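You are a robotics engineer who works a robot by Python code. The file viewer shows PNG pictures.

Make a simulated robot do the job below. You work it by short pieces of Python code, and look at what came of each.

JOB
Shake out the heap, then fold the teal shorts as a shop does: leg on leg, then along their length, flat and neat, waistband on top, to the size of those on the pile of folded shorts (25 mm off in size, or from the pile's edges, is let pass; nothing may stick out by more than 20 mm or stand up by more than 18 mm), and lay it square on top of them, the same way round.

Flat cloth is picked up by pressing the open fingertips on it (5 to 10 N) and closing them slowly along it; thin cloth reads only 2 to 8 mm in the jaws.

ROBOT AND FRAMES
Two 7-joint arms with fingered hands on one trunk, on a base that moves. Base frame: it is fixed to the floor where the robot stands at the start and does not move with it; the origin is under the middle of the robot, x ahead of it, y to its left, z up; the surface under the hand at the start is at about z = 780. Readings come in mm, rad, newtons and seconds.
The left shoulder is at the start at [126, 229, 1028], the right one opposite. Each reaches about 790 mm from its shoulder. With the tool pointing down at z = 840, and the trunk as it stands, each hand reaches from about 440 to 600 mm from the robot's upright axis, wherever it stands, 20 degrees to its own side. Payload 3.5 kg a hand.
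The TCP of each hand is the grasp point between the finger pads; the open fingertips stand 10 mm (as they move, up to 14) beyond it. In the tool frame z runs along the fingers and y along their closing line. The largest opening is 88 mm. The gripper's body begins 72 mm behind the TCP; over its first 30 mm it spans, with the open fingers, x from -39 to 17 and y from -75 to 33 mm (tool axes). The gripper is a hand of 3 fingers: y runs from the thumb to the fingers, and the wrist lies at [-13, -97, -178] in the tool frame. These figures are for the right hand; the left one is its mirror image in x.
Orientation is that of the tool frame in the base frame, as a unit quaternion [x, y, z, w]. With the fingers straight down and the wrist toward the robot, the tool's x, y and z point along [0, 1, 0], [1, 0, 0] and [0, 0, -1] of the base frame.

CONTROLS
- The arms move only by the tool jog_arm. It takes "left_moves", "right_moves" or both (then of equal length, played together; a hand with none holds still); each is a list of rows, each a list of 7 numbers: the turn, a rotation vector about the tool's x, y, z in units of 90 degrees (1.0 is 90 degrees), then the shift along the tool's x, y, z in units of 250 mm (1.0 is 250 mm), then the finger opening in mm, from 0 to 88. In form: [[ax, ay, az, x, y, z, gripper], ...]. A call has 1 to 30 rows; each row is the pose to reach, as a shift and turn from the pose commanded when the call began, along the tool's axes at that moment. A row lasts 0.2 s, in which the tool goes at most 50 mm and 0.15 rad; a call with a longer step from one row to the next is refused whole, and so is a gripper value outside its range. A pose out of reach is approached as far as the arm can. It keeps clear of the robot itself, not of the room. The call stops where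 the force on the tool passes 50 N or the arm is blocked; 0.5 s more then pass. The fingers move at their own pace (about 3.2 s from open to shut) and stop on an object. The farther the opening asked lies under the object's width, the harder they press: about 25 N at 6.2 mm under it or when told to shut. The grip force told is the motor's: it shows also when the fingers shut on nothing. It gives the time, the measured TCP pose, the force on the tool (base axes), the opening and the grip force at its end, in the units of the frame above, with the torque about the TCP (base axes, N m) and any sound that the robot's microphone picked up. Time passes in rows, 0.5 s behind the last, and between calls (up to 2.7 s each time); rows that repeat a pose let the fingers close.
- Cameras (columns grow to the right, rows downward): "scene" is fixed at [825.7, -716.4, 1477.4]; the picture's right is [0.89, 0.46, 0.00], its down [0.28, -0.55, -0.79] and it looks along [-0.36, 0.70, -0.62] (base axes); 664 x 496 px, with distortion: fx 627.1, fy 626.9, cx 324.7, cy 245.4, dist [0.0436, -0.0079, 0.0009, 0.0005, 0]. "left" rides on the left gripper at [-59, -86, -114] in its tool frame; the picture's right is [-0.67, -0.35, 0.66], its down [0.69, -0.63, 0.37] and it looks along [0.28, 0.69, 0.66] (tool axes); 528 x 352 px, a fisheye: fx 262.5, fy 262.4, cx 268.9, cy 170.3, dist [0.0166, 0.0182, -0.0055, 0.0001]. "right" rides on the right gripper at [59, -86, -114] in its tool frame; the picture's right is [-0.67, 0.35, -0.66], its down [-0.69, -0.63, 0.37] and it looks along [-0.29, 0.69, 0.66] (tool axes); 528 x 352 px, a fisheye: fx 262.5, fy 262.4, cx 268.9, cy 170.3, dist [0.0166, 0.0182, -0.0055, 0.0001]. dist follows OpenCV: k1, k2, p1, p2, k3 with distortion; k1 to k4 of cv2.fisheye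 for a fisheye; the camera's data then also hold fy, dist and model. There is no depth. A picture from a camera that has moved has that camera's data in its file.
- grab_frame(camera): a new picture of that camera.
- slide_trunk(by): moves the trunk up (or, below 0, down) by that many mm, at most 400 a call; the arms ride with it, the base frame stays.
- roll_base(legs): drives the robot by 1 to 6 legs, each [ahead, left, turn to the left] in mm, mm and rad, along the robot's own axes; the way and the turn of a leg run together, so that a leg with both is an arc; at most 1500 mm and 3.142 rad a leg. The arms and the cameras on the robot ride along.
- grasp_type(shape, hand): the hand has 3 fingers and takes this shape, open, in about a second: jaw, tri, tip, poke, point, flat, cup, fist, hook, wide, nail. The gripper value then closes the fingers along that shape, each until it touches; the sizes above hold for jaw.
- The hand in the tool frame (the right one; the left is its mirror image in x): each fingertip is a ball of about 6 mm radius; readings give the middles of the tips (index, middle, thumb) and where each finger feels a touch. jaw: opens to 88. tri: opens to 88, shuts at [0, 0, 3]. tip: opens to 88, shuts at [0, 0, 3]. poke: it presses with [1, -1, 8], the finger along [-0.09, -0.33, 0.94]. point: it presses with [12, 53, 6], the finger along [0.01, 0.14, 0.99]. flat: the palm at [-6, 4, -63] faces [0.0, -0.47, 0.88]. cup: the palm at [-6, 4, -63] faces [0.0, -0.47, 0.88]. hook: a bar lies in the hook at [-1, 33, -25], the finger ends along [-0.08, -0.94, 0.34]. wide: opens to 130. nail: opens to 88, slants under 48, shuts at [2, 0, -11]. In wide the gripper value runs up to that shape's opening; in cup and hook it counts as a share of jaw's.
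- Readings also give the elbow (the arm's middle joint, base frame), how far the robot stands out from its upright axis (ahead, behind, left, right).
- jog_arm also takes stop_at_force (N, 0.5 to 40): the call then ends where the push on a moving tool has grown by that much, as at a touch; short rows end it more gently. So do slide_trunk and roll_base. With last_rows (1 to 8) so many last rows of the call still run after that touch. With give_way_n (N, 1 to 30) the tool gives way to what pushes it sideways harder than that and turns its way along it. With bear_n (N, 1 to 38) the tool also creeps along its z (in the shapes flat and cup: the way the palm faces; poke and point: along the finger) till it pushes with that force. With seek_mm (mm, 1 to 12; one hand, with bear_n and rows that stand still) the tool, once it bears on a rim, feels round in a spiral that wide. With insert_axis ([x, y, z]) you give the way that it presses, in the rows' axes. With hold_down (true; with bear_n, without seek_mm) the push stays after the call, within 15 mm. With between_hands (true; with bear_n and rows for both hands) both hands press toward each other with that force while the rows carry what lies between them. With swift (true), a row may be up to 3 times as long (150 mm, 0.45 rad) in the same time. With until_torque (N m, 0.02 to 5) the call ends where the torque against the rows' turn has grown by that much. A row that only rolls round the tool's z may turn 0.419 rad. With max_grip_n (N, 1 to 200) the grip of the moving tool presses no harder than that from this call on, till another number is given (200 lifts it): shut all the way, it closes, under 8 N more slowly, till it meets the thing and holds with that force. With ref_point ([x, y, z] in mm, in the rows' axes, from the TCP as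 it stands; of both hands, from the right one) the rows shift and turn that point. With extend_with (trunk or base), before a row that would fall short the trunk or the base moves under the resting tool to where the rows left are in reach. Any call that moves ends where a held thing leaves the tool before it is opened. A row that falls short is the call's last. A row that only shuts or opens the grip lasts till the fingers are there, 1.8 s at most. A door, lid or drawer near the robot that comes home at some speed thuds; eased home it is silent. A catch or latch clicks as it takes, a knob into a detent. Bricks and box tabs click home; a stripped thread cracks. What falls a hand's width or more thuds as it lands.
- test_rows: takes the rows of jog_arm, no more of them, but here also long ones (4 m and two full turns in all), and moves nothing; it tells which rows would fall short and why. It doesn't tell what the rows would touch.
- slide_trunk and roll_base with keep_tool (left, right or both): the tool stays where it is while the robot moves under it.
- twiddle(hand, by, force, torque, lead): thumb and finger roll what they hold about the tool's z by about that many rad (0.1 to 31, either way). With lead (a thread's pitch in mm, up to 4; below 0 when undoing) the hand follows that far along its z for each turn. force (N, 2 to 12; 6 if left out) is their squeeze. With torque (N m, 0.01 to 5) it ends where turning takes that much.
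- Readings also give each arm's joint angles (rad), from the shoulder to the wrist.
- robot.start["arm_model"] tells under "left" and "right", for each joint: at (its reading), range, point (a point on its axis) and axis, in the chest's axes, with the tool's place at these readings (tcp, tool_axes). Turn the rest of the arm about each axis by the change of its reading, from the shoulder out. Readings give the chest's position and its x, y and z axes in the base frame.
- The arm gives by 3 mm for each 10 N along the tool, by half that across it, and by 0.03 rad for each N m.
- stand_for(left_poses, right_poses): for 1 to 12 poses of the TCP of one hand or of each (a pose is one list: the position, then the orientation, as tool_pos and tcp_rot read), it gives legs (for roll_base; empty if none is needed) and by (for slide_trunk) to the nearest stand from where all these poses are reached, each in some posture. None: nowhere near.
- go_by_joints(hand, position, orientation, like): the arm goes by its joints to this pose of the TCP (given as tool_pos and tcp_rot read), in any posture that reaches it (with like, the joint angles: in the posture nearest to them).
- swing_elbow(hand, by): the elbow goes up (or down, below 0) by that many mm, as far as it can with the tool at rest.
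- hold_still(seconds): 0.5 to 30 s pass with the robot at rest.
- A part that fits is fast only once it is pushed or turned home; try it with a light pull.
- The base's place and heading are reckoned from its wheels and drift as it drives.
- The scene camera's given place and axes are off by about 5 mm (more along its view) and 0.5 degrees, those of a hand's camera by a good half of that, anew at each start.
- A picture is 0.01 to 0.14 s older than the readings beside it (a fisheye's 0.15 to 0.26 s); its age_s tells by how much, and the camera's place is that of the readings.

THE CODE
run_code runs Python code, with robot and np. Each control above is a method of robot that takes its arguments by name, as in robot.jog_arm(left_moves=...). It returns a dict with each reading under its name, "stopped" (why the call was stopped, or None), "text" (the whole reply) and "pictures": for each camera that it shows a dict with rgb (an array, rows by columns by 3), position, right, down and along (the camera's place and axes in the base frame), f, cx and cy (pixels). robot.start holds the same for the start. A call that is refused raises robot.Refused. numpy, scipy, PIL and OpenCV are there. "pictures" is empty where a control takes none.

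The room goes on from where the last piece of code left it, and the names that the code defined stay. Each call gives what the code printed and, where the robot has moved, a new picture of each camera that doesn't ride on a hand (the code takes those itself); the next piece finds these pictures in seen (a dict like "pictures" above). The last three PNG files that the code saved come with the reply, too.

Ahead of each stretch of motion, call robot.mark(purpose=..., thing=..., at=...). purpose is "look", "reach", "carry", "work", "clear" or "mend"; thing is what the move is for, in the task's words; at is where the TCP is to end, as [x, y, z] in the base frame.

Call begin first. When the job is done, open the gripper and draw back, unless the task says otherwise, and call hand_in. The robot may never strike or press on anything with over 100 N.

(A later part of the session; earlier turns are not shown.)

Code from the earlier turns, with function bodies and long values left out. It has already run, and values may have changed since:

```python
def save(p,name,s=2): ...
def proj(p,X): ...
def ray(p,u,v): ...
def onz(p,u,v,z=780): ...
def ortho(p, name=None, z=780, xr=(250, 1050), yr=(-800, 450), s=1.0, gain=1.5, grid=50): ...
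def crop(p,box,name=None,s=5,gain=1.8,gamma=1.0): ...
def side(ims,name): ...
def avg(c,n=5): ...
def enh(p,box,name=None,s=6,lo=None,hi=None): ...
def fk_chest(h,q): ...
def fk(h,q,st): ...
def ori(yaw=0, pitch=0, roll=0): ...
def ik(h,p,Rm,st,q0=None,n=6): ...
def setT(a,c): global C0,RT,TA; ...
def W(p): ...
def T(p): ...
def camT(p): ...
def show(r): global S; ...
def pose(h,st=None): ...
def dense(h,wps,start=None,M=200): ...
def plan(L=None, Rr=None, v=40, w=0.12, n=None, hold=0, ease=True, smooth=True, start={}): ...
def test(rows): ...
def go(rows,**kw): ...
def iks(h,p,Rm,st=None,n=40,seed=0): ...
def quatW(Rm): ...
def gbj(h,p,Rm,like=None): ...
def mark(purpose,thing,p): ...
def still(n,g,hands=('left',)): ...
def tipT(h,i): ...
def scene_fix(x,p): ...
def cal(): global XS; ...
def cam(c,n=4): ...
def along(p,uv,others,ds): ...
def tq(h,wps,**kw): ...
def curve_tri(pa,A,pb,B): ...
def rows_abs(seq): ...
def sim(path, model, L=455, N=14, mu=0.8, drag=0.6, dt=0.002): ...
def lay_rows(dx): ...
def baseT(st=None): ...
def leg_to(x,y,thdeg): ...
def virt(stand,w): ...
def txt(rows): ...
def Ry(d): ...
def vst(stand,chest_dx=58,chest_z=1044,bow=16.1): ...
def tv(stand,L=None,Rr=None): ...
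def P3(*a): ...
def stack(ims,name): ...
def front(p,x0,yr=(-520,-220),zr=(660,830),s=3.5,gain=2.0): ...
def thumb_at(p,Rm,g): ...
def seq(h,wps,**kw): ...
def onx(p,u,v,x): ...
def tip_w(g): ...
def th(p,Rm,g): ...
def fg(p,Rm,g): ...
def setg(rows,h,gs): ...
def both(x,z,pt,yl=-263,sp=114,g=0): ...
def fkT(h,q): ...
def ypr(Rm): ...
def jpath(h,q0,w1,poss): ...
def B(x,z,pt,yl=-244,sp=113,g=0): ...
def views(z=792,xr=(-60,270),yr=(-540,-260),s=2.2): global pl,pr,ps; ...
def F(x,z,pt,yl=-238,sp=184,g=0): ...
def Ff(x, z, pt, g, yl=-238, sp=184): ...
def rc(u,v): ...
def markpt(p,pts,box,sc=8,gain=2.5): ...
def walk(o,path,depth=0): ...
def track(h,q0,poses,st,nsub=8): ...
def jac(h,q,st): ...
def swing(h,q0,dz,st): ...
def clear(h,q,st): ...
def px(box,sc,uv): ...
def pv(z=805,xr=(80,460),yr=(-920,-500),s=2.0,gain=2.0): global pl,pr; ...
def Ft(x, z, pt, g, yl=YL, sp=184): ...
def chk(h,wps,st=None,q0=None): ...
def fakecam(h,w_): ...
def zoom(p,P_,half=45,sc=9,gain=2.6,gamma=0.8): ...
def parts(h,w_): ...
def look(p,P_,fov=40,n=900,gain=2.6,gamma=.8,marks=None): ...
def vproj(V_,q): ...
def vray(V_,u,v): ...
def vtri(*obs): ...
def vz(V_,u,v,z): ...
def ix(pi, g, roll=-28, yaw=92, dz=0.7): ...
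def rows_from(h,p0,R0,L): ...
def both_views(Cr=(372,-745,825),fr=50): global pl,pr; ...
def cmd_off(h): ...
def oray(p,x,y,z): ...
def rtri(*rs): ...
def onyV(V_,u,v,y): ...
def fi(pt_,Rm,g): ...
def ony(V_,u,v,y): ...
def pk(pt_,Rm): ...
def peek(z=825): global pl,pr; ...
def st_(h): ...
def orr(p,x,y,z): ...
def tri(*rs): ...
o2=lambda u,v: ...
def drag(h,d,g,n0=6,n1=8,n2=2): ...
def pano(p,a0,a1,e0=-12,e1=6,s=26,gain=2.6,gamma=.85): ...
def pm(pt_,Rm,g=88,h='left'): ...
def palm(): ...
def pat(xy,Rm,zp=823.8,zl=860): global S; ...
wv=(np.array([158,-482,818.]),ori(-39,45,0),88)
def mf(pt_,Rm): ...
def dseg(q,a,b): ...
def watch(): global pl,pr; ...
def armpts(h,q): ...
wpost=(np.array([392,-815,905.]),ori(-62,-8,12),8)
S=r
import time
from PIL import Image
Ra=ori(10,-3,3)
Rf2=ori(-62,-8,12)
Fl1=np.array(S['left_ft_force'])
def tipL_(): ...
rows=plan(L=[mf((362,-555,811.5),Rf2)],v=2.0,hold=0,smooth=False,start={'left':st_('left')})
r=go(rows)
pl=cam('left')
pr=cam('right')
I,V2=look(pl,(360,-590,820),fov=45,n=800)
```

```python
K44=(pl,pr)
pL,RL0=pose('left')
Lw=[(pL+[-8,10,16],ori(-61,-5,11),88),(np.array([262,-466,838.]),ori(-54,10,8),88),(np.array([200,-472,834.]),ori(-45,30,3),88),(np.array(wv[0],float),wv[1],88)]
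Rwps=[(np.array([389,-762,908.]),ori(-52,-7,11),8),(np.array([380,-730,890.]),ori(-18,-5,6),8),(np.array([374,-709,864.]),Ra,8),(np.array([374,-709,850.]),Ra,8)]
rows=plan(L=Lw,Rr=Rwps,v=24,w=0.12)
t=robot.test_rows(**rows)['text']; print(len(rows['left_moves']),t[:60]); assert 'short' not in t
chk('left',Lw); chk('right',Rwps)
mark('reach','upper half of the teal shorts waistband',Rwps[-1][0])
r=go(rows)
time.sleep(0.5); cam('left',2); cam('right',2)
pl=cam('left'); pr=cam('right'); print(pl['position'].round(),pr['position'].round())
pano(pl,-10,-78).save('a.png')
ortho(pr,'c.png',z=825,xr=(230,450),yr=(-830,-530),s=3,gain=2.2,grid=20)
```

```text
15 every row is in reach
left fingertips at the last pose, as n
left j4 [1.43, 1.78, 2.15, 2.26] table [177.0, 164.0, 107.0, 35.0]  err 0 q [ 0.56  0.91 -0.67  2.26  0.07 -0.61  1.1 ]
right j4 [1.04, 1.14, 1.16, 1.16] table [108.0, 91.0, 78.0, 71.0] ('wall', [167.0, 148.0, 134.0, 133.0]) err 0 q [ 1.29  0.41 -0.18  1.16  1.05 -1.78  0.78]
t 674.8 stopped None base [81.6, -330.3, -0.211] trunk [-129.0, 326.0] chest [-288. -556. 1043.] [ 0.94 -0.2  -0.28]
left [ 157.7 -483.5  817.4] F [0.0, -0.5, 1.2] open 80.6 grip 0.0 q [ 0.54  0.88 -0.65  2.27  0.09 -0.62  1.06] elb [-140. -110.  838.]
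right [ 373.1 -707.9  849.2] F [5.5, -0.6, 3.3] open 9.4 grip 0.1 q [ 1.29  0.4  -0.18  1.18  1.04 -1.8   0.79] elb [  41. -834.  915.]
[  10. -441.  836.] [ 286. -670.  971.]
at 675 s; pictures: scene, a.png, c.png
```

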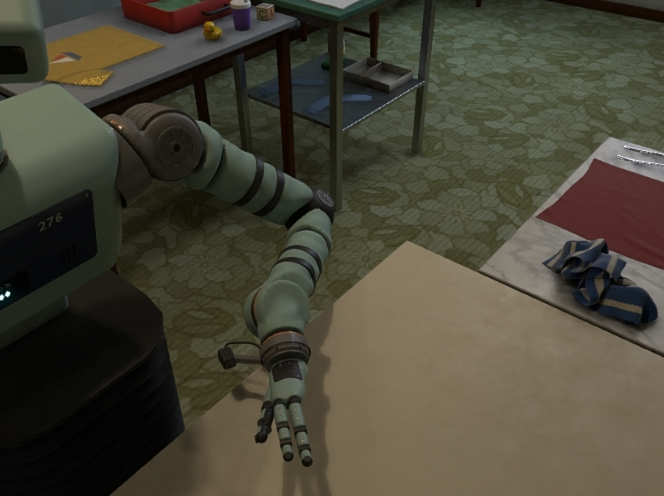

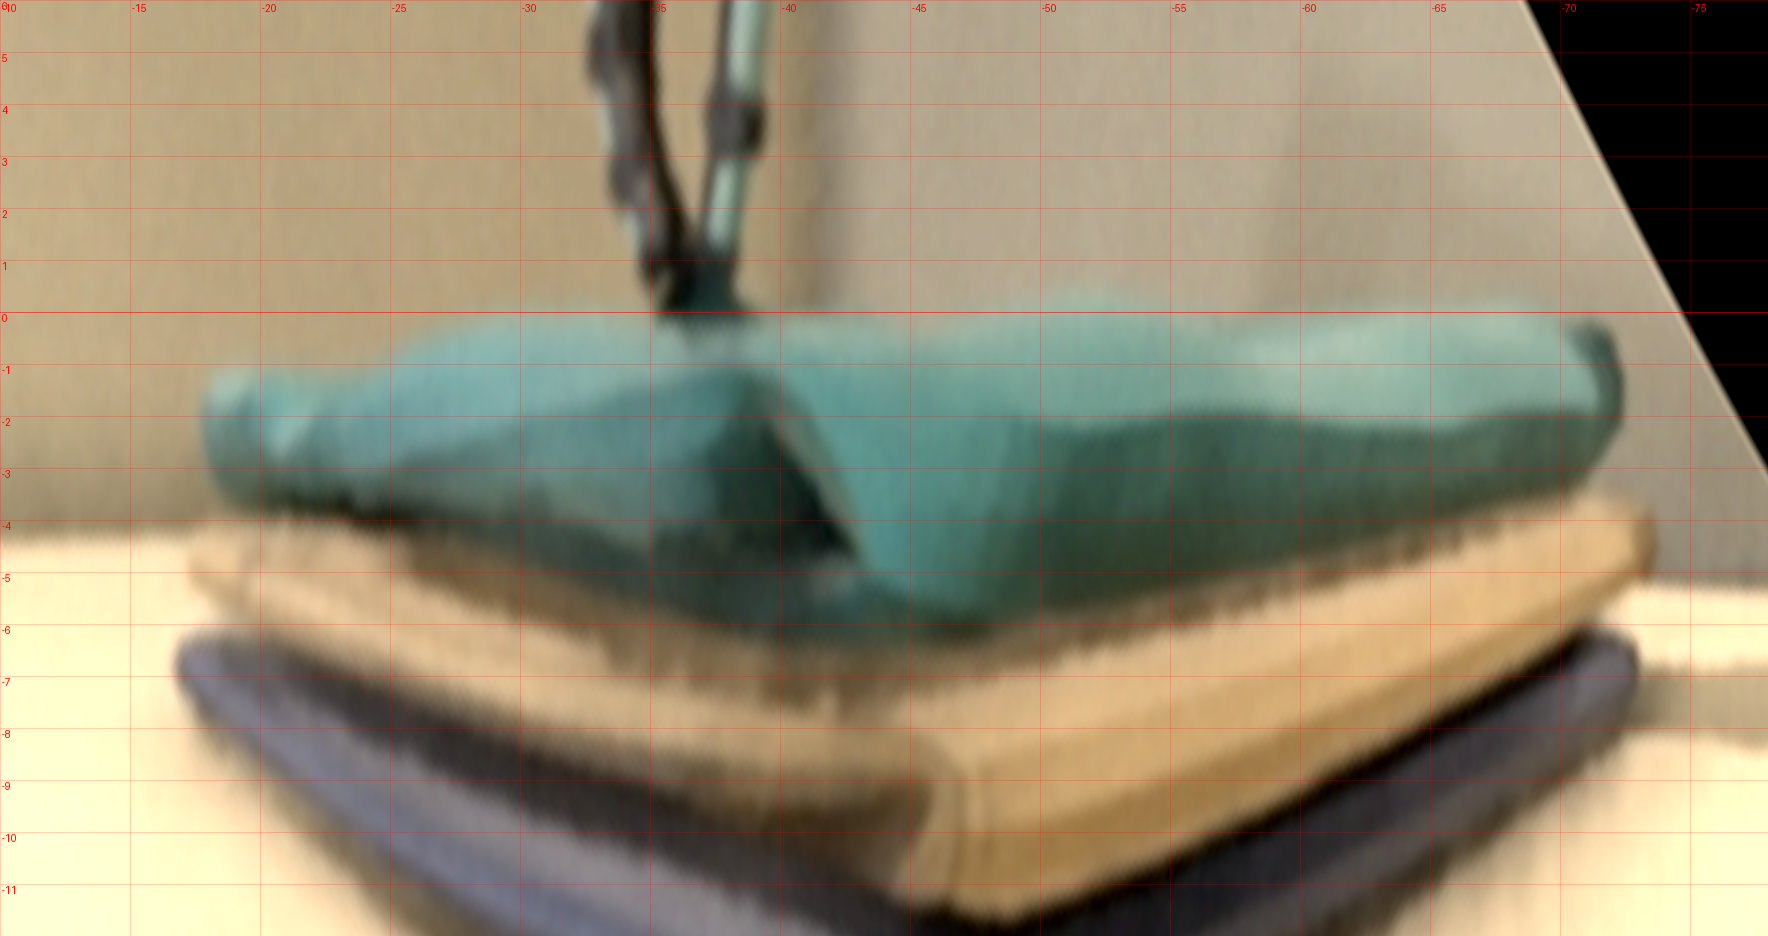

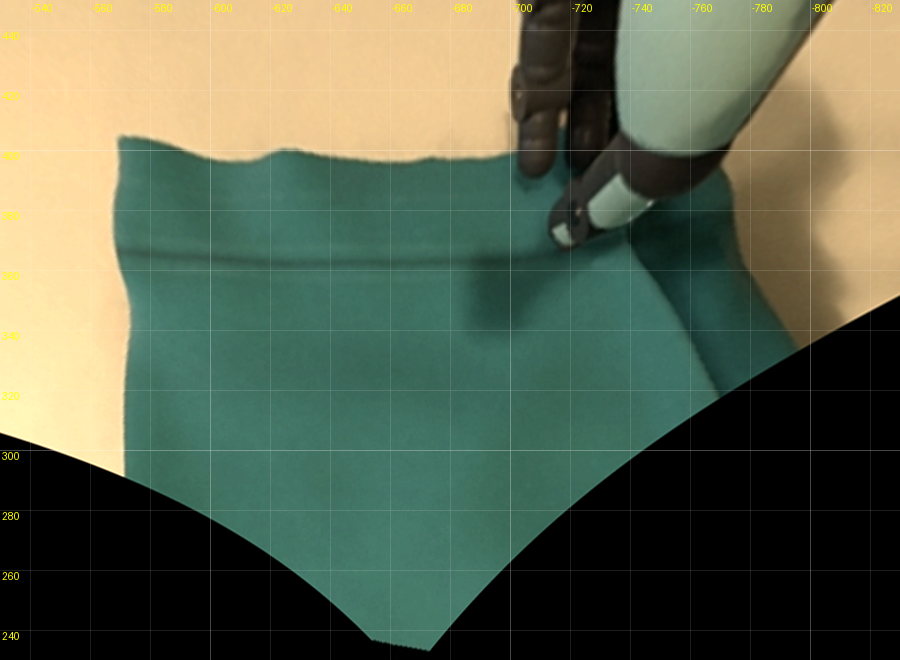

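```python
K45=(pl,pr)
mark('work','upper half of the teal shorts waistband (smooth it out)',(374,-735,825))
r=go(plan(Rr=[(np.array([374,-709,825.]),Ra,8)],v=7,start={'right':st_('right')}))
rows=plan(Rr=[(np.array([374.5,-735,825.2]),Ra,8)],v=2.6,hold=0,start={'right':st_('right')})
r=go(rows)
time.sleep(0.5); cam('left',2); cam('right',2)
pl=cam('left'); pr=cam('right')
pano(pl,-10,-78,e0=-8,e1=4).save('a.png')
ortho(pr,'c.png',z=822,xr=(230,450),yr=(-830,-530),s=3,gain=2.2,grid=20)
```

```text
t 676.4 stopped None base [81.6, -330.3, -0.211] trunk [-129.0, 326.0] chest [-289. -556. 1044.] [ 0.94 -0.2  -0.28]
left [ 157.  -483.1  817.6] F [-0.2, -1.0, 0.5] open 80.6 grip 0.2 q [ 0.54  0.88 -0.65  2.27  0.09 -0.61  1.06] elb [-140. -111.  839.]
right [ 373.8 -707.9  828.2] F [4.8, -0.1, 10.3] open 7.9 grip 0.1 q [ 1.26  0.4  -0.19  1.16  1.02 -1.73  0.74] elb [  36. -835.  907.]
t 679.4 stopped None base [81.6, -330.3, -0.211] trunk [-129.0, 326.0] chest [-289. -556. 1043.] [ 0.94 -0.2  -0.28]
left [ 157.2 -482.9  817.8] F [0.8, -0.7, 0.9] open 80.6 grip 0.0 q [ 0.54  0.88 -0.65  2.27  0.09 -0.62  1.06] elb [-140. -110.  839.]
right [ 374.2 -733.3  828.4] F [4.6, 3.3, 8.5] open 8.3 grip 0.0 q [ 1.24  0.44 -0.16  1.17  1.05 -1.73  0.71] elb [  33. -849.  906.]
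at 679 s; pictures: scene, a.png, c.png
```

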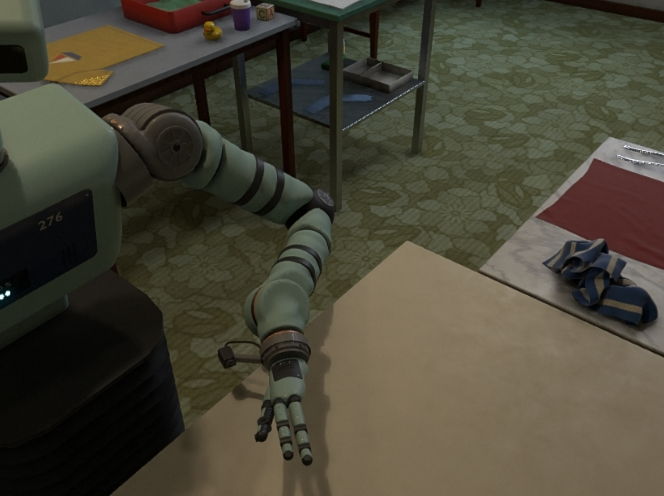

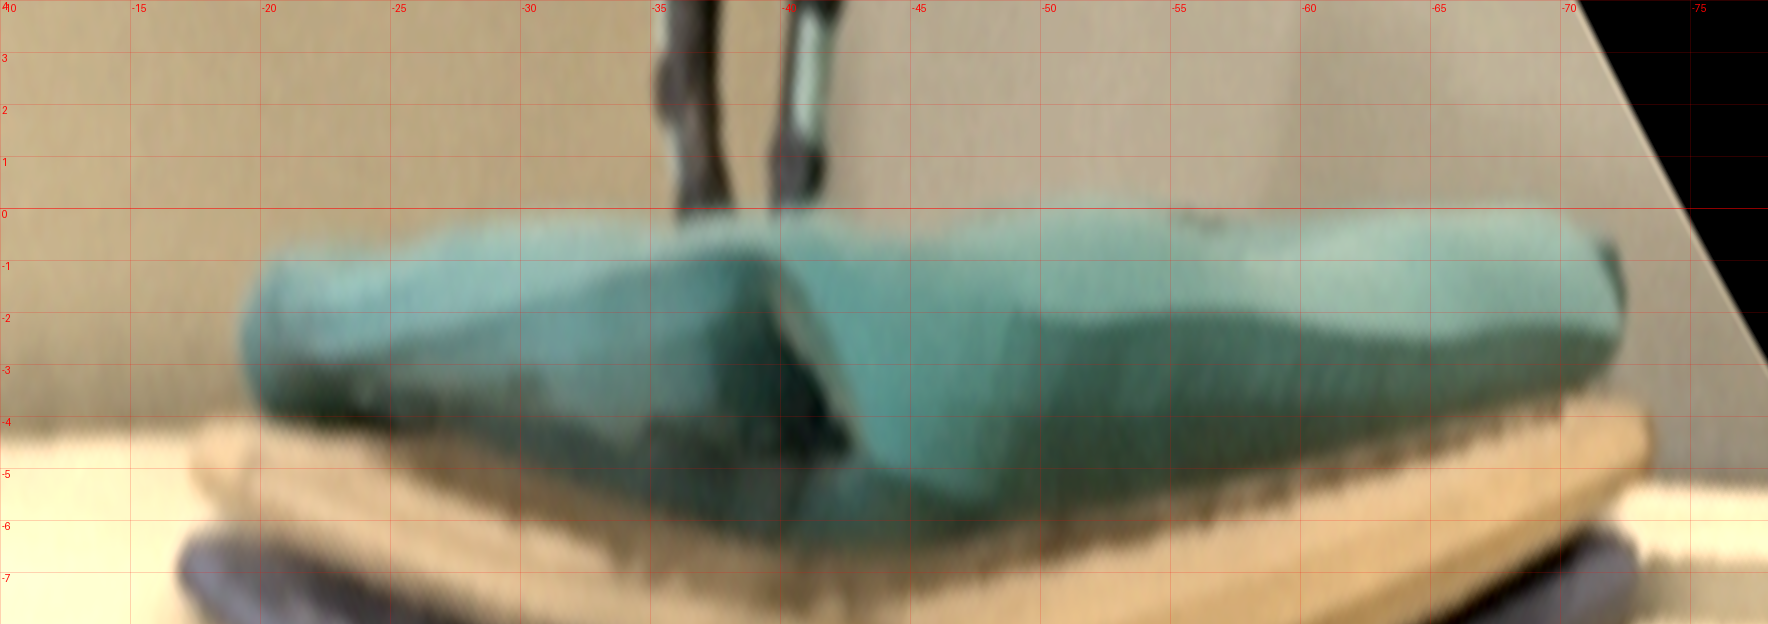

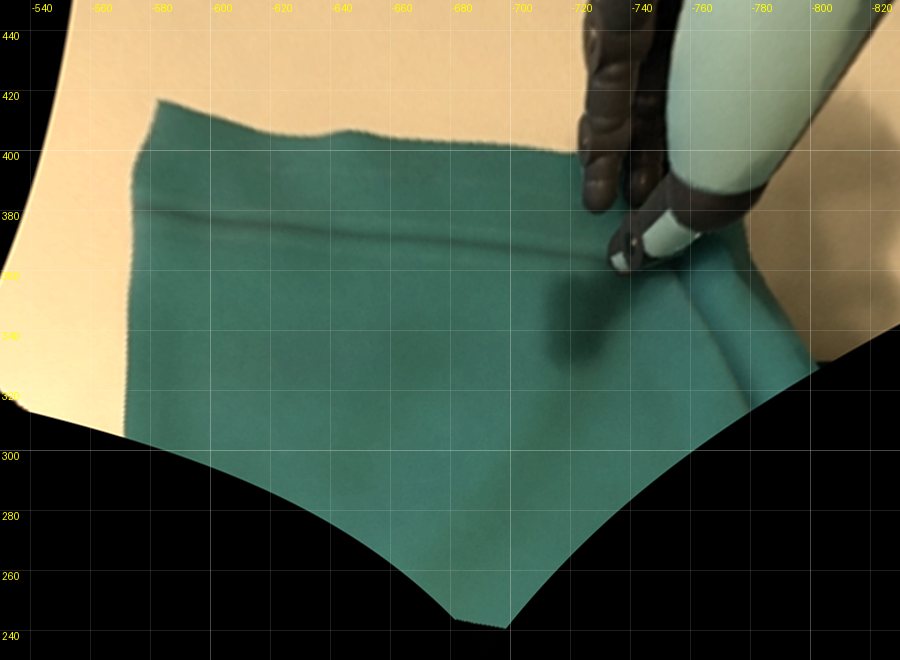

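```python
mark('work','upper half of the teal shorts waistband (press it flat)',(375,-738,822))
r=go(plan(Rr=[(np.array([375,-738,825.]),Ra,8),(np.array([375,-738,822.]),Ra,8)],v=2.6,hold=8,smooth=False,start={'right':st_('right')}))
pR,RR0=st_('right')
wpost2=(np.array([392,-760,918.]),wpost[1],8)
Rwps=[(pR+[0,0,30],Ra,8),(np.array([379,-743,884.]),ori(-8,-4,5),8),(np.array([387,-753,908.]),ori(-40,-6,9),8),wpost2]
rows=plan(Rr=Rwps,v=22,w=0.12,start={'right':st_('right')})
t=robot.test_rows(**rows)['text']; assert 'short' not in t
mark('clear','teal shorts',wpost2[0])
r=go(rows)
time.sleep(0.5); cam('left',2); cam('right',2)
pl=cam('left',6); pr=cam('right',6); print(pl['position'].round(),pr['position'].round())
pano(pl,-10,-78,e0=-8,e1=4).save('a.png')
ortho(pr,'c.png',z=818,xr=(230,450),yr=(-900,-540),s=4,gain=2.2,grid=20)
```

```text
t 682.3 stopped None base [81.6, -330.3, -0.211] trunk [-129.0, 326.0] chest [-290. -556. 1043.] [ 0.94 -0.2  -0.28]
left [ 156.9 -482.7  817.9] F [0.0, -1.3, 1.3] open 80.6 grip 0.0 q [ 0.54  0.88 -0.65  2.27  0.09 -0.61  1.06] elb [-140. -111.  839.]
right [ 374.9 -735.7  827.5] F [5.3, 3.0, 14.4] open 10.1 grip 0.0 q [ 1.24  0.44 -0.16  1.16  1.04 -1.72  0.7 ] elb [  33. -850.  906.]
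t 685.5 stopped None base [81.6, -330.3, -0.211] trunk [-129.0, 326.0] chest [-287. -556. 1042.] [ 0.94 -0.2  -0.28]
left [ 157.5 -483.2  817.6] F [0.5, -1.0, 1.5] open 80.6 grip 0.0 q [ 0.54  0.88 -0.65  2.27  0.09 -0.62  1.06] elb [-140. -110.  838.]
right [ 393.1 -760.1  918.4] F [3.6, 0.5, 1.0] open 9.4 grip 0.1 q [ 1.52  0.3  -0.01  0.96  0.72 -2.29  2.08] elb [  64. -786.  972.]
[  10. -441.  836.] [ 390. -685. 1053.]
at 685 s; pictures: scene, a.png, c.png
```

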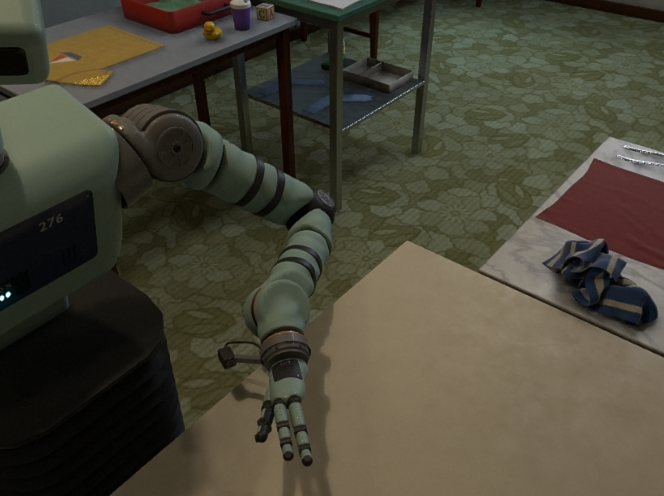

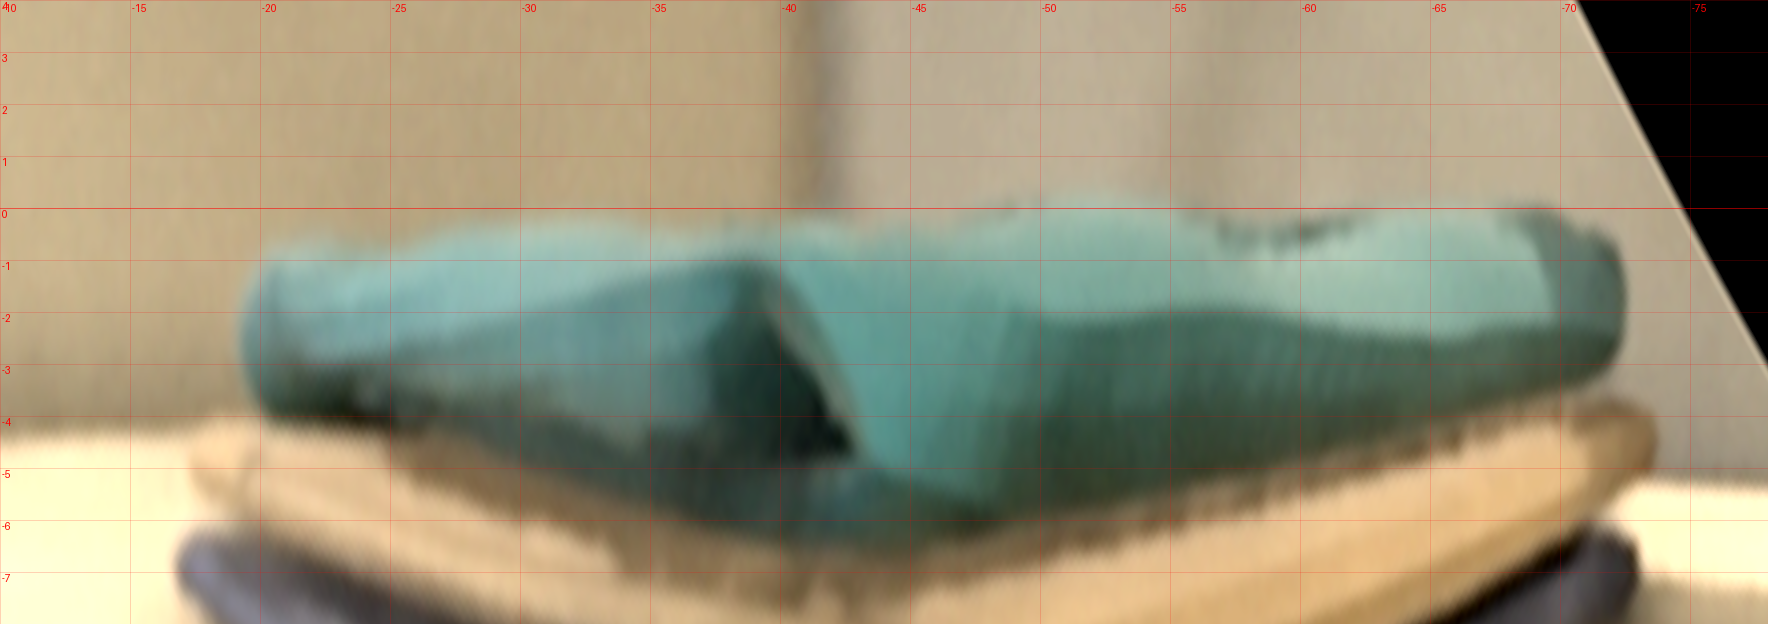

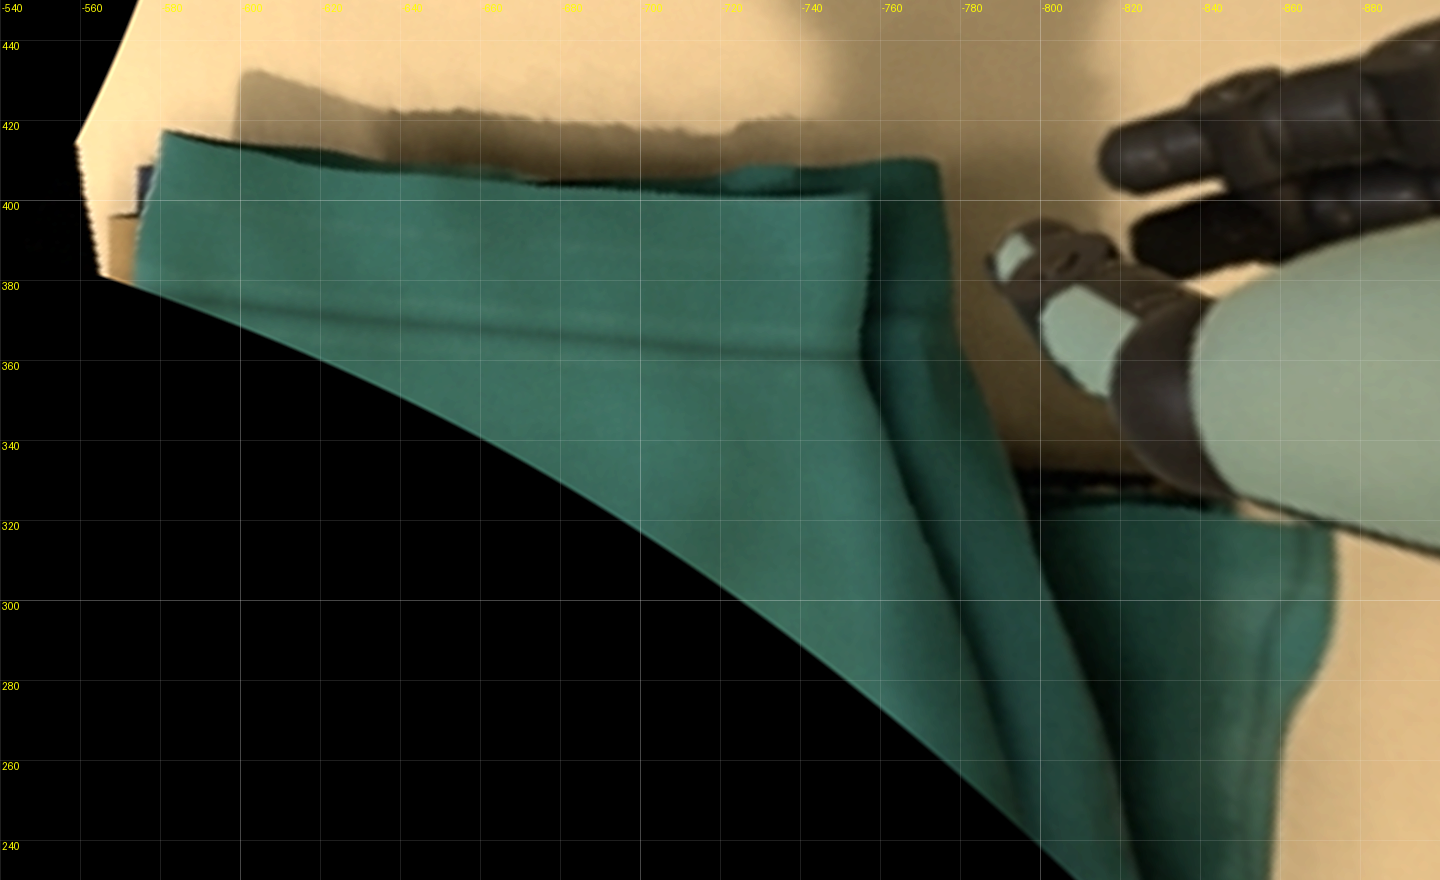

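```python
K46=(pl,pr)
Rw3=ori(-30,-10,8)
pL,RL0=pose('left'); tipL=pL+RL0@np.array([9,89,-16]); print(tipL)
Lw=[mf(tipL+[3,-14,8],ori(-38,35,1)),mf((212,-553,893),ori(-35,15,4)),mf((214,-577,876),ori(-32,-3,7)),mf((214,-583,856),Rw3)]
for w_ in Lw: print(w_[0].round())
rows=plan(L=Lw,v=22,w=0.12)
t=robot.test_rows(**rows)['text']; print(len(rows['left_moves']),t[:40]); assert 'short' not in t
chk('left',Lw+[mf((214,-583,824),Rw3),mf((200,-580,824),Rw3)])
mark('reach','left edge of the teal shorts',Lw[-1][0])
r=go(rows)
time.sleep(0.5); cam('left',2); cam('right',2)
pl=cam('left',6); print(pl['position'].round())
ortho(pl,'c.png',z=826,xr=(100,440),yr=(-880,-520),s=3,gain=2.0,grid=20)
Image.fromarray(np.clip(pl['rgb'].astype(float)*1.8,0,255).astype('uint8')).resize((1056,704),Image.LANCZOS).save('a.png')
```

```text
[ 203.03472392 -508.16219131  892.17757843]
[ 151. -489.  836.]
[ 141. -511.  854.]
[ 134. -536.  864.]
[ 131. -545.  854.]
11 every row is in reach
left fingertips at
left j4 [2.35, 2.33, 2.13, 2.02, 2.01, 2.07] table [62.0, 70.0, 123.0, 137.0, 112.0, 114.0]  err 0 q [ 1.43  0.63 -1.05  2.07  1.57 -2.07  1.72]
t 688.1 stopped None base [81.6, -330.3, -0.211] trunk [-129.0, 326.0] chest [-287. -557. 1042.] [ 0.94 -0.2  -0.28]
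left [ 130.7 -546.2  854.4] F [1.5, 2.3, 1.4] open 80.6 grip 0.0 q [ 1.53  0.65 -1.03  2.04  1.68 -2.07  1.71] elb [  58. -244.  990.]
right [ 393.3 -761.   918. ] F [3.4, 1.2, 1.3] open 9.4 grip 0.2 q [ 1.51  0.3  -0.01  0.96  0.72 -2.3   2.08] elb [  64. -786.  971.]
[  37. -579.  972.]
at 688 s; pictures: scene, c.png, a.png
```

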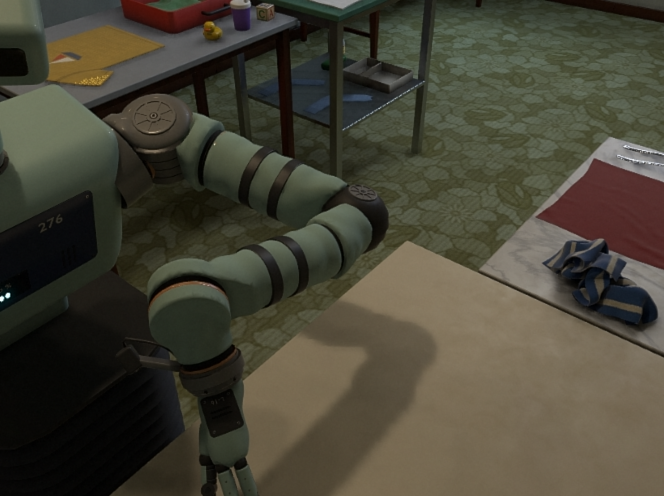

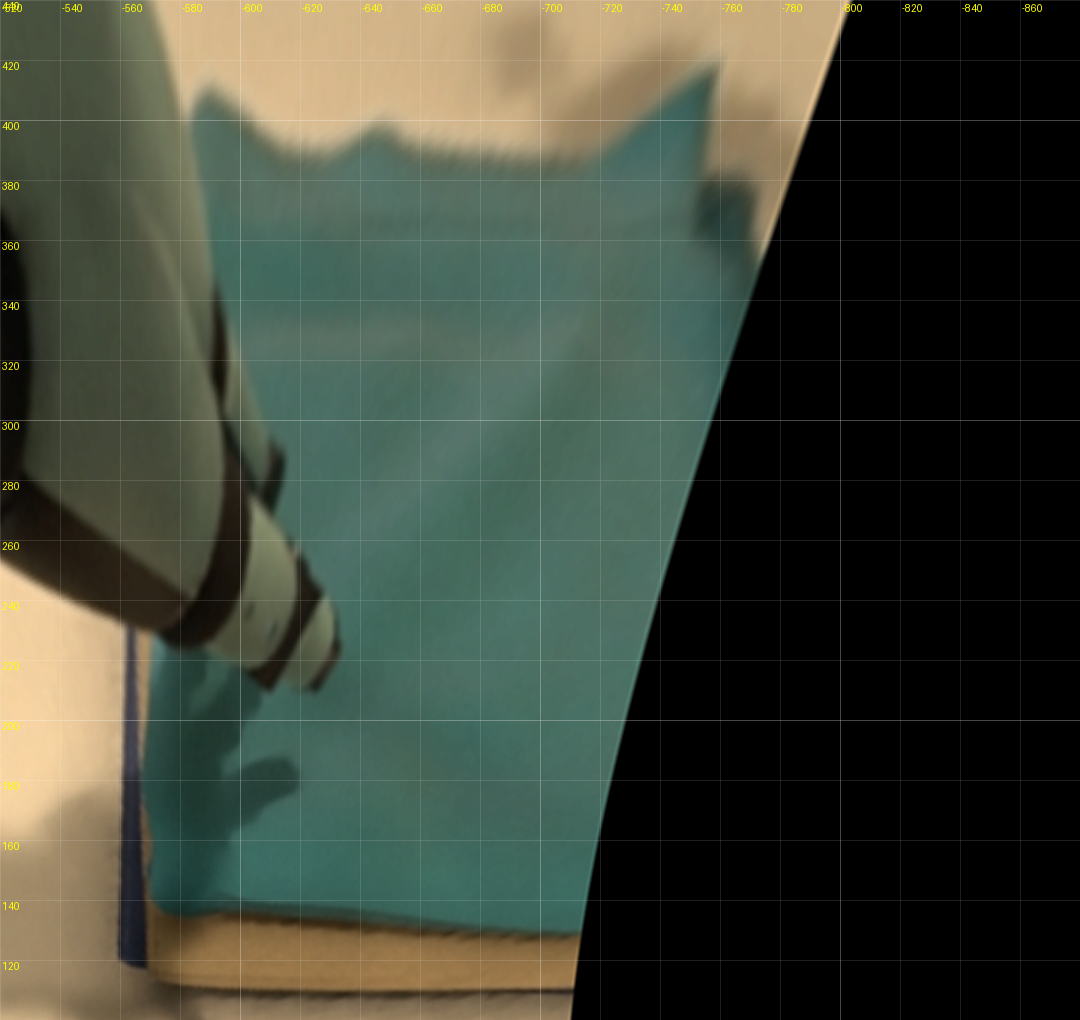

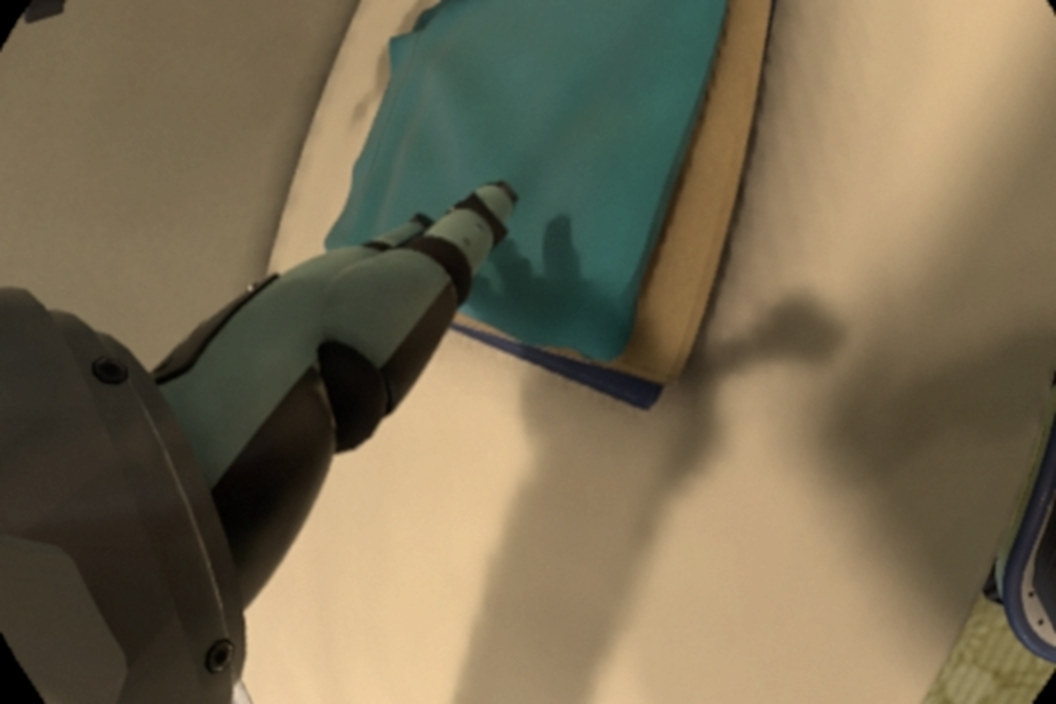

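```python
K47=(pl,pr); Fl1=np.array(S['left_ft_force'])
mark('work','left edge of the teal shorts (draw it toward me)',mf((214,-581,823),Rw3)[0])
rows=plan(L=[mf((214,-581.5,840),Rw3),mf((214,-581,823),Rw3)],v=8,hold=2,start={'left':st_('left')})
r=go(rows); print(tipL_(),np.array(r['left_mean force'])-Fl1)
```

```text
t 690.3 stopped None base [81.6, -330.3, -0.211] trunk [-129.0, 326.0] chest [-287. -557. 1042.] [ 0.94 -0.2  -0.28]
left [ 131.5 -544.   822.6] F [0.3, 1.8, 2.3] open 80.6 grip 0.1 q [ 1.46  0.64 -1.06  2.04  1.56 -2.04  1.69] elb [  51. -242.  967.]
right [ 393.2 -760.9  918.1] F [2.8, 0.5, 0.9] open 9.4 grip 0.2 q [ 1.51  0.3  -0.01  0.96  0.72 -2.3   2.08] elb [  64. -786.  972.]
(array([ 215.4, -581.4,  825.1]), array([ 198.9, -594.5,  828.7])) [-1.97 -0.64  1.81]
at 690 s; pictures: scene
```

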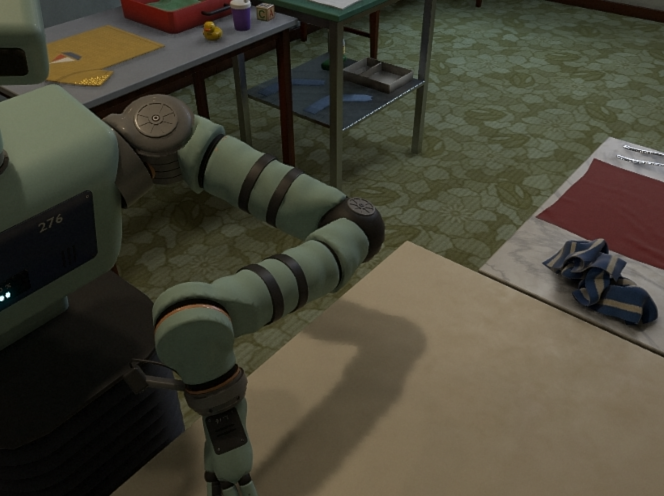

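```python
mark('work','left edge of the teal shorts (draw it toward me)',mf((201,-579,816),Rw3)[0])
rows=plan(L=[mf((214,-581,816),Rw3),mf((201,-579,816),Rw3)],v=2.4,hold=0,smooth=False,start={'left':st_('left')})
r=go(rows); print(tipL_(),np.array(r['left_ft_force'])-Fl1)
time.sleep(0.5); cam('left',2); cam('right',2)
pl=cam('left',6); pr=cam('right',6)
ortho(pr,'c.png',z=818,xr=(230,450),yr=(-900,-540),s=4,gain=2.2,grid=20)
ortho(pl,'a.png',z=822,xr=(100,440),yr=(-800,-520),s=3,gain=2.0,grid=20)
```

```text
t 693.0 stopped None base [81.7, -330.3, -0.211] trunk [-129.0, 326.0] chest [-287. -557. 1042.] [ 0.94 -0.2  -0.28]
left [ 120.5 -542.3  818.3] F [4.1, -0.3, 8.8] open 80.6 grip 0.0 q [ 1.44  0.65 -1.07  2.09  1.54 -2.04  1.73] elb [  49. -237.  964.]
right [ 393.2 -760.9  918. ] F [2.6, 0.5, 1.1] open 9.4 grip 0.0 q [ 1.51  0.3  -0.01  0.96  0.72 -2.3   2.08] elb [  64. -786.  971.]
(array([ 204.3, -578.5,  822.8]), array([ 186.1, -593.2,  825. ])) [ 2.6 -2.6  7.4]
at 693 s; pictures: scene, c.png, a.png
```

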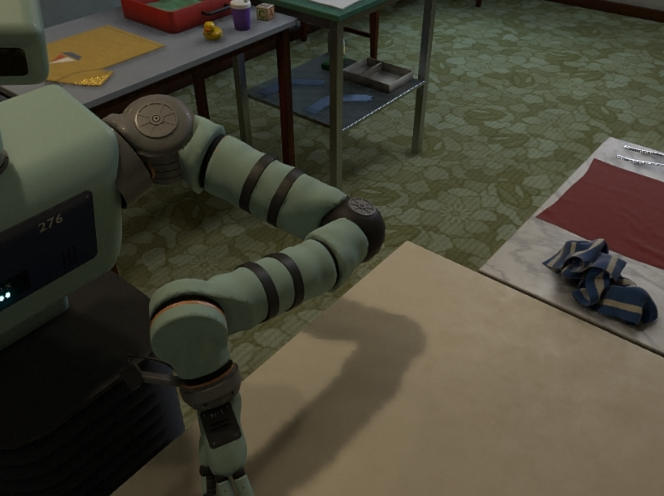

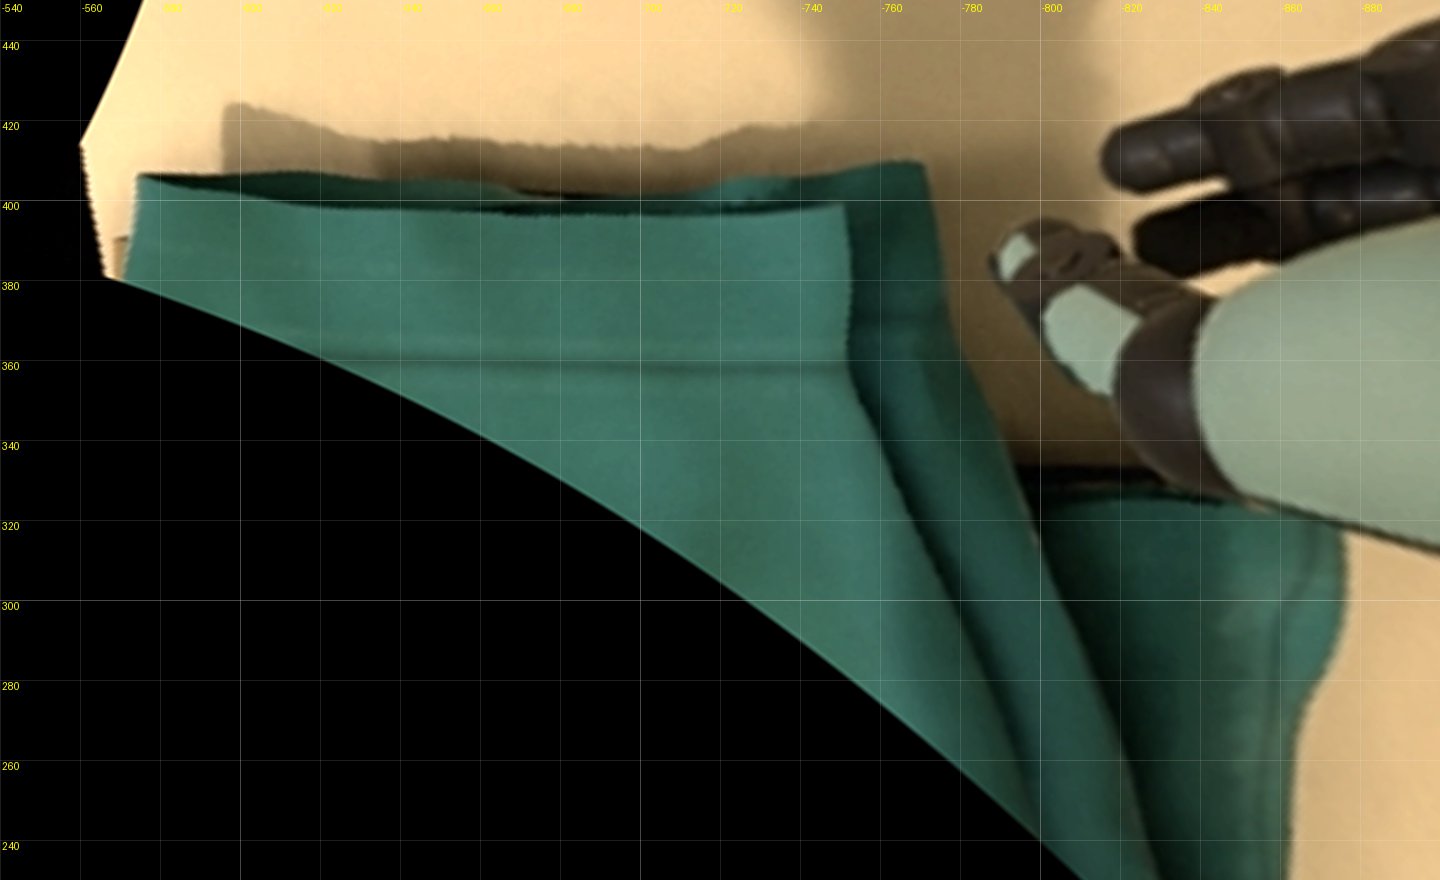

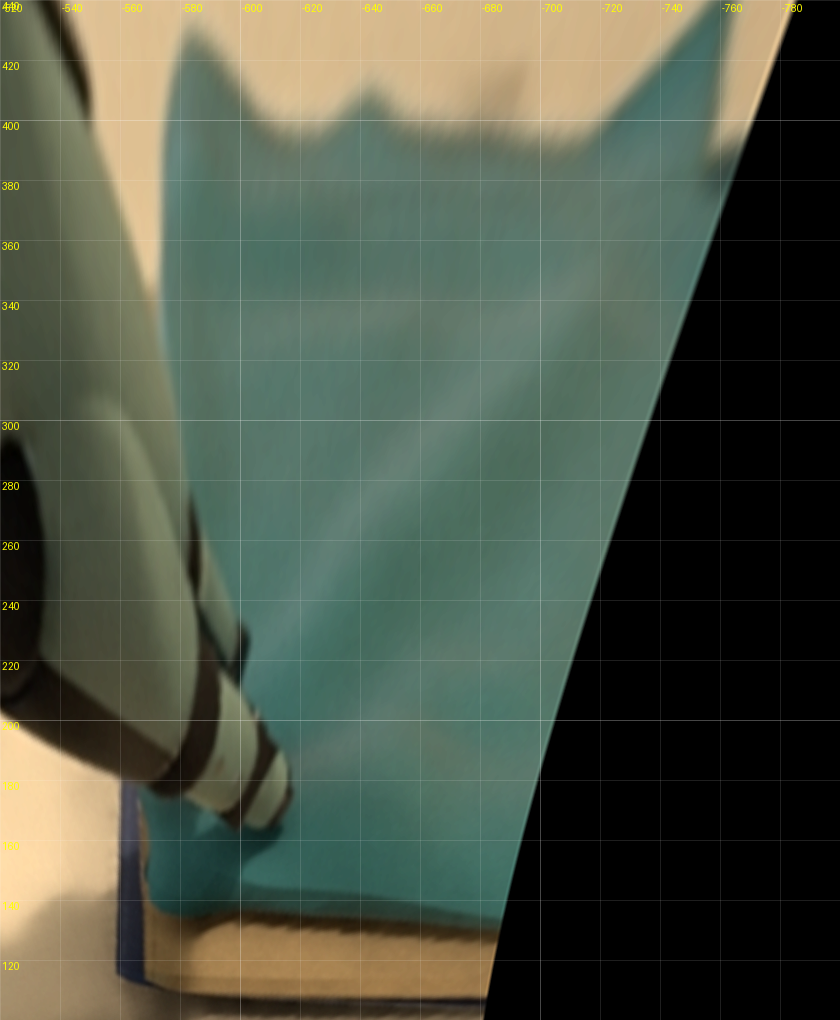

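```python
K48=(pl,pr)
for Rn,nm in ((ori(55,3,0),'55,3,0'),(ori(45,3,0),'45,3,0'),(ori(45,3,6),'45,3,6')):
    wp=[(np.array([360,-765,915.]),ori(-45,-6,10),12),(np.array([290,-782,900.]),ori(0,-2,5),22),(np.array([222,-799,875.]),Rn,32),(np.array([205,-803,855.]),Rn,32),(np.array([205,-803,824.]),Rn,32),(np.array([195,-803,824.]),Rn,32)]
    print(nm); chk('right',wp)
    print([ (np.array([205,-803,826])+Rn@np.array(v)).round(1).tolist() for v in ([5,22,3.6],[-9,22.5,2.9],[0.5,-22.5,3])])
```

```text
55,3,0
right j4 [1.26, 1.69, 1.76, 1.83, 1.82, 1.86] table [82.0, 26.0, 8.0, 5.0, 1.0, 3.0] ('wall', [158.0, 98.0, 51.0, 49.0, 67.0, 62.0]) err 0 q [ 0.75  0.45  0.27  1.86  1.84 -2.35  0.29]
[[213.6, -782.0, 823.6], [225.3, -789.6, 824.3], [191.8, -821.0, 821.8]]
45,3,0
right j4 [1.26, 1.69, 1.84, 1.91, 1.9, 1.94] table [82.0, 26.0, 3.0, 5.0, 0.0, 3.0] ('wall', [158.0, 98.0, 55.0, 54.0, 72.0, 68.0]) err 0 q [ 0.72  0.42  0.27  1.94  1.69 -2.3   0.4 ]
[[217.1, -783.8, 823.6], [227.4, -793.4, 824.3], [188.9, -818.4, 821.8]]
45,3,6
right j4 [1.26, 1.69, 1.77, 1.84, 1.83, 1.87] table [82.0, 26.0, 5.0, 3.0, -1.0, 1.0] ('wall', [158.0, 98.0, 55.0, 54.0, 72.0, 67.0]) err 0 q [ 0.75  0.43  0.29  1.87  1.79 -2.34  0.47]
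[[217.0, -783.6, 824.1], [227.2, -793.2, 823.4], [188.6, -818.1, 821.9]]
at 693 s; pictures: none, as the robot has not moved
```

```python
for P_,o in (((205,-803),(45,3,0)),((205,-803),(15,0,0)),((205,-803),(15,-10,0)),((205,-803),(45,-8,-8)),((240,-795),(45,3,0)),((260,-790),(45,3,0)),((260,-790),(60,3,0)),((280,-785),(50,3,0)),((289,-832),(42,0,12))):
    Rn=ori(*o)
    wp=[(np.array([360,-765,915.]),ori(-45,-6,10),12),(np.array([310,-782,900.]),ori(0,-2,5),22),(np.array([P_[0]+10,P_[1],875.]),Rn,32),(np.array([*P_,824.]),Rn,32),(np.array([P_[0]-10,P_[1],824.]),Rn,32)]
    print(P_,o,end=' '); q=chk('right',wp)
    try: print('    ',np.round(armpts('right',q,S)))
    except Exception as e: print(e)
```

```text
(205, -803) (45, 3, 0) right j4 [1.26, 1.59, 1.87, 1.9, 1.94] table [82.0, 39.0, 9.0, 4.0, 7.0] ('wall', [158.0, 94.0, 40.0, 61.0, 57.0]) err 0 q [ 0.71  0.46  0.24  1.94  1.69 -2.24  0.39]
armpts() takes 2 positional arguments but 3 were given
(205, -803) (15, 0, 0) right j4 [1.26, 1.59, 2.01, 2.04, 2.08] table [82.0, 39.0, 3.0, 6.0, 9.0] ('wall', [158.0, 94.0, 52.0, 67.0, 64.0]) err 0 q [ 0.7   0.44  0.12  2.08  1.35 -2.29  0.92]
armpts() takes 2 positional arguments but 3 were given
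(205, -803) (15, -10, 0) right j4 [1.26, 1.59, 1.88, 1.92, 1.96] table [82.0, 39.0, 17.0, -4.0, -0.0] ('wall', [158.0, 94.0, 47.0, 76.0, 70.0]) err 0 q [ 0.8   0.45  0.09  1.96  1.59 -2.59  1.16]
armpts() takes 2 positional arguments but 3 were given
(205, -803) (45, -8, -8) right j4 [1.26, 1.59, 1.88, 1.92, 1.96] table [82.0, 39.0, 17.0, 1.0, 5.0] ('wall', [158.0, 94.0, 41.0, 63.0, 58.0]) err 0 q [ 0.78  0.49  0.1   1.96  1.65 -2.44  0.56]
armpts() takes 2 positional arguments but 3 were given
(240, -795) (45, 3, 0) right j4 [1.26, 1.59, 1.72, 1.75, 1.8] table [82.0, 39.0, 11.0, -1.0, 2.0] ('wall', [158.0, 94.0, 54.0, 67.0, 63.0]) err 0 q [ 0.8   0.47  0.19  1.8   1.6  -2.15  0.31]
armpts() takes 2 positional arguments but 3 were given
(260, -790) (45, 3, 0) right j4 [1.26, 1.59, 1.63, 1.66, 1.71] table [82.0, 39.0, 17.0, -4.0, -3.0] ('wall', [158.0, 94.0, 61.0, 71.0, 67.0]) err 0 q [ 0.85  0.47  0.16  1.71  1.56 -2.09  0.26]
armpts() takes 2 positional arguments but 3 were given
(260, -790) (60, 3, 0) right j4 [1.26, 1.59, 1.49, 1.53, 1.58] table [82.0, 39.0, 30.0, 2.0, 0.0] ('wall', [158.0, 94.0, 60.0, 70.0, 66.0]) err 0 q [ 0.91  0.49  0.17  1.58  1.76 -2.19  0.07]
armpts() takes 2 positional arguments but 3 were given
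(280, -785) (50, 3, 0) right j4 [1.26, 1.59, 1.49, 1.53, 1.58] table [82.0, 39.0, 30.0, 1.0, -1.0] ('wall', [158.0, 94.0, 69.0, 76.0, 72.0]) err 0 q [ 0.92  0.48  0.15  1.58  1.58 -2.07  0.14]
armpts() takes 2 positional arguments but 3 were given
(289, -832) (42, 0, 12) right j4 [1.26, 1.59, 1.24, 1.29, 1.34] table [82.0, 39.0, 56.0, 23.0, 17.0] ('wall', [158.0, 94.0, 46.0, 46.0, 46.0]) err 0 q [ 1.    0.53  0.24  1.34  1.7  -2.18  0.26]
armpts() takes 2 positional arguments but 3 were given
at 693 s; pictures: none, as the robot has not moved
```

```python
mark('work','left edge of the teal shorts (draw it toward me)',mf((192,-578,815.5),Rw3)[0])
rows=plan(L=[mf((192,-578,815.5),Rw3)],v=2.4,hold=0,smooth=False,start={'left':st_('left')})
r=go(rows); print(tipL_(),np.array(r['left_ft_force'])-Fl1)
time.sleep(0.5); cam('left',2); cam('right',2)
pl=cam('left',6); pr=cam('right',6)
ortho(pr,'c.png',z=818,xr=(230,450),yr=(-900,-540),s=4,gain=2.2,grid=20)
ortho(pl,'a.png',z=822,xr=(100,440),yr=(-800,-520),s=3,gain=2.0,grid=20)
```

```text
t 694.5 stopped None base [81.6, -330.3, -0.211] trunk [-129.0, 326.0] chest [-287. -557. 1042.] [ 0.94 -0.2  -0.28]
left [ 111.9 -540.2  819.5] F [4.9, -0.4, 7.9] open 0.0 grip 0.0 q [ 1.46  0.66 -1.09  2.11  1.57 -2.05  1.76] elb [  51. -237.  969.]
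right [ 393.1 -760.9  918.1] F [2.9, 0.6, 0.5] open 9.4 grip 0.2 q [ 1.51  0.3  -0.01  0.96  0.72 -2.3   2.08] elb [  64. -786.  971.]
(array([ 194.6, -577.5,  820.5]), array([ 178.9, -591.5,  824.6])) [ 3.4 -2.7  6.5]
at 695 s; pictures: scene, c.png, a.png
```

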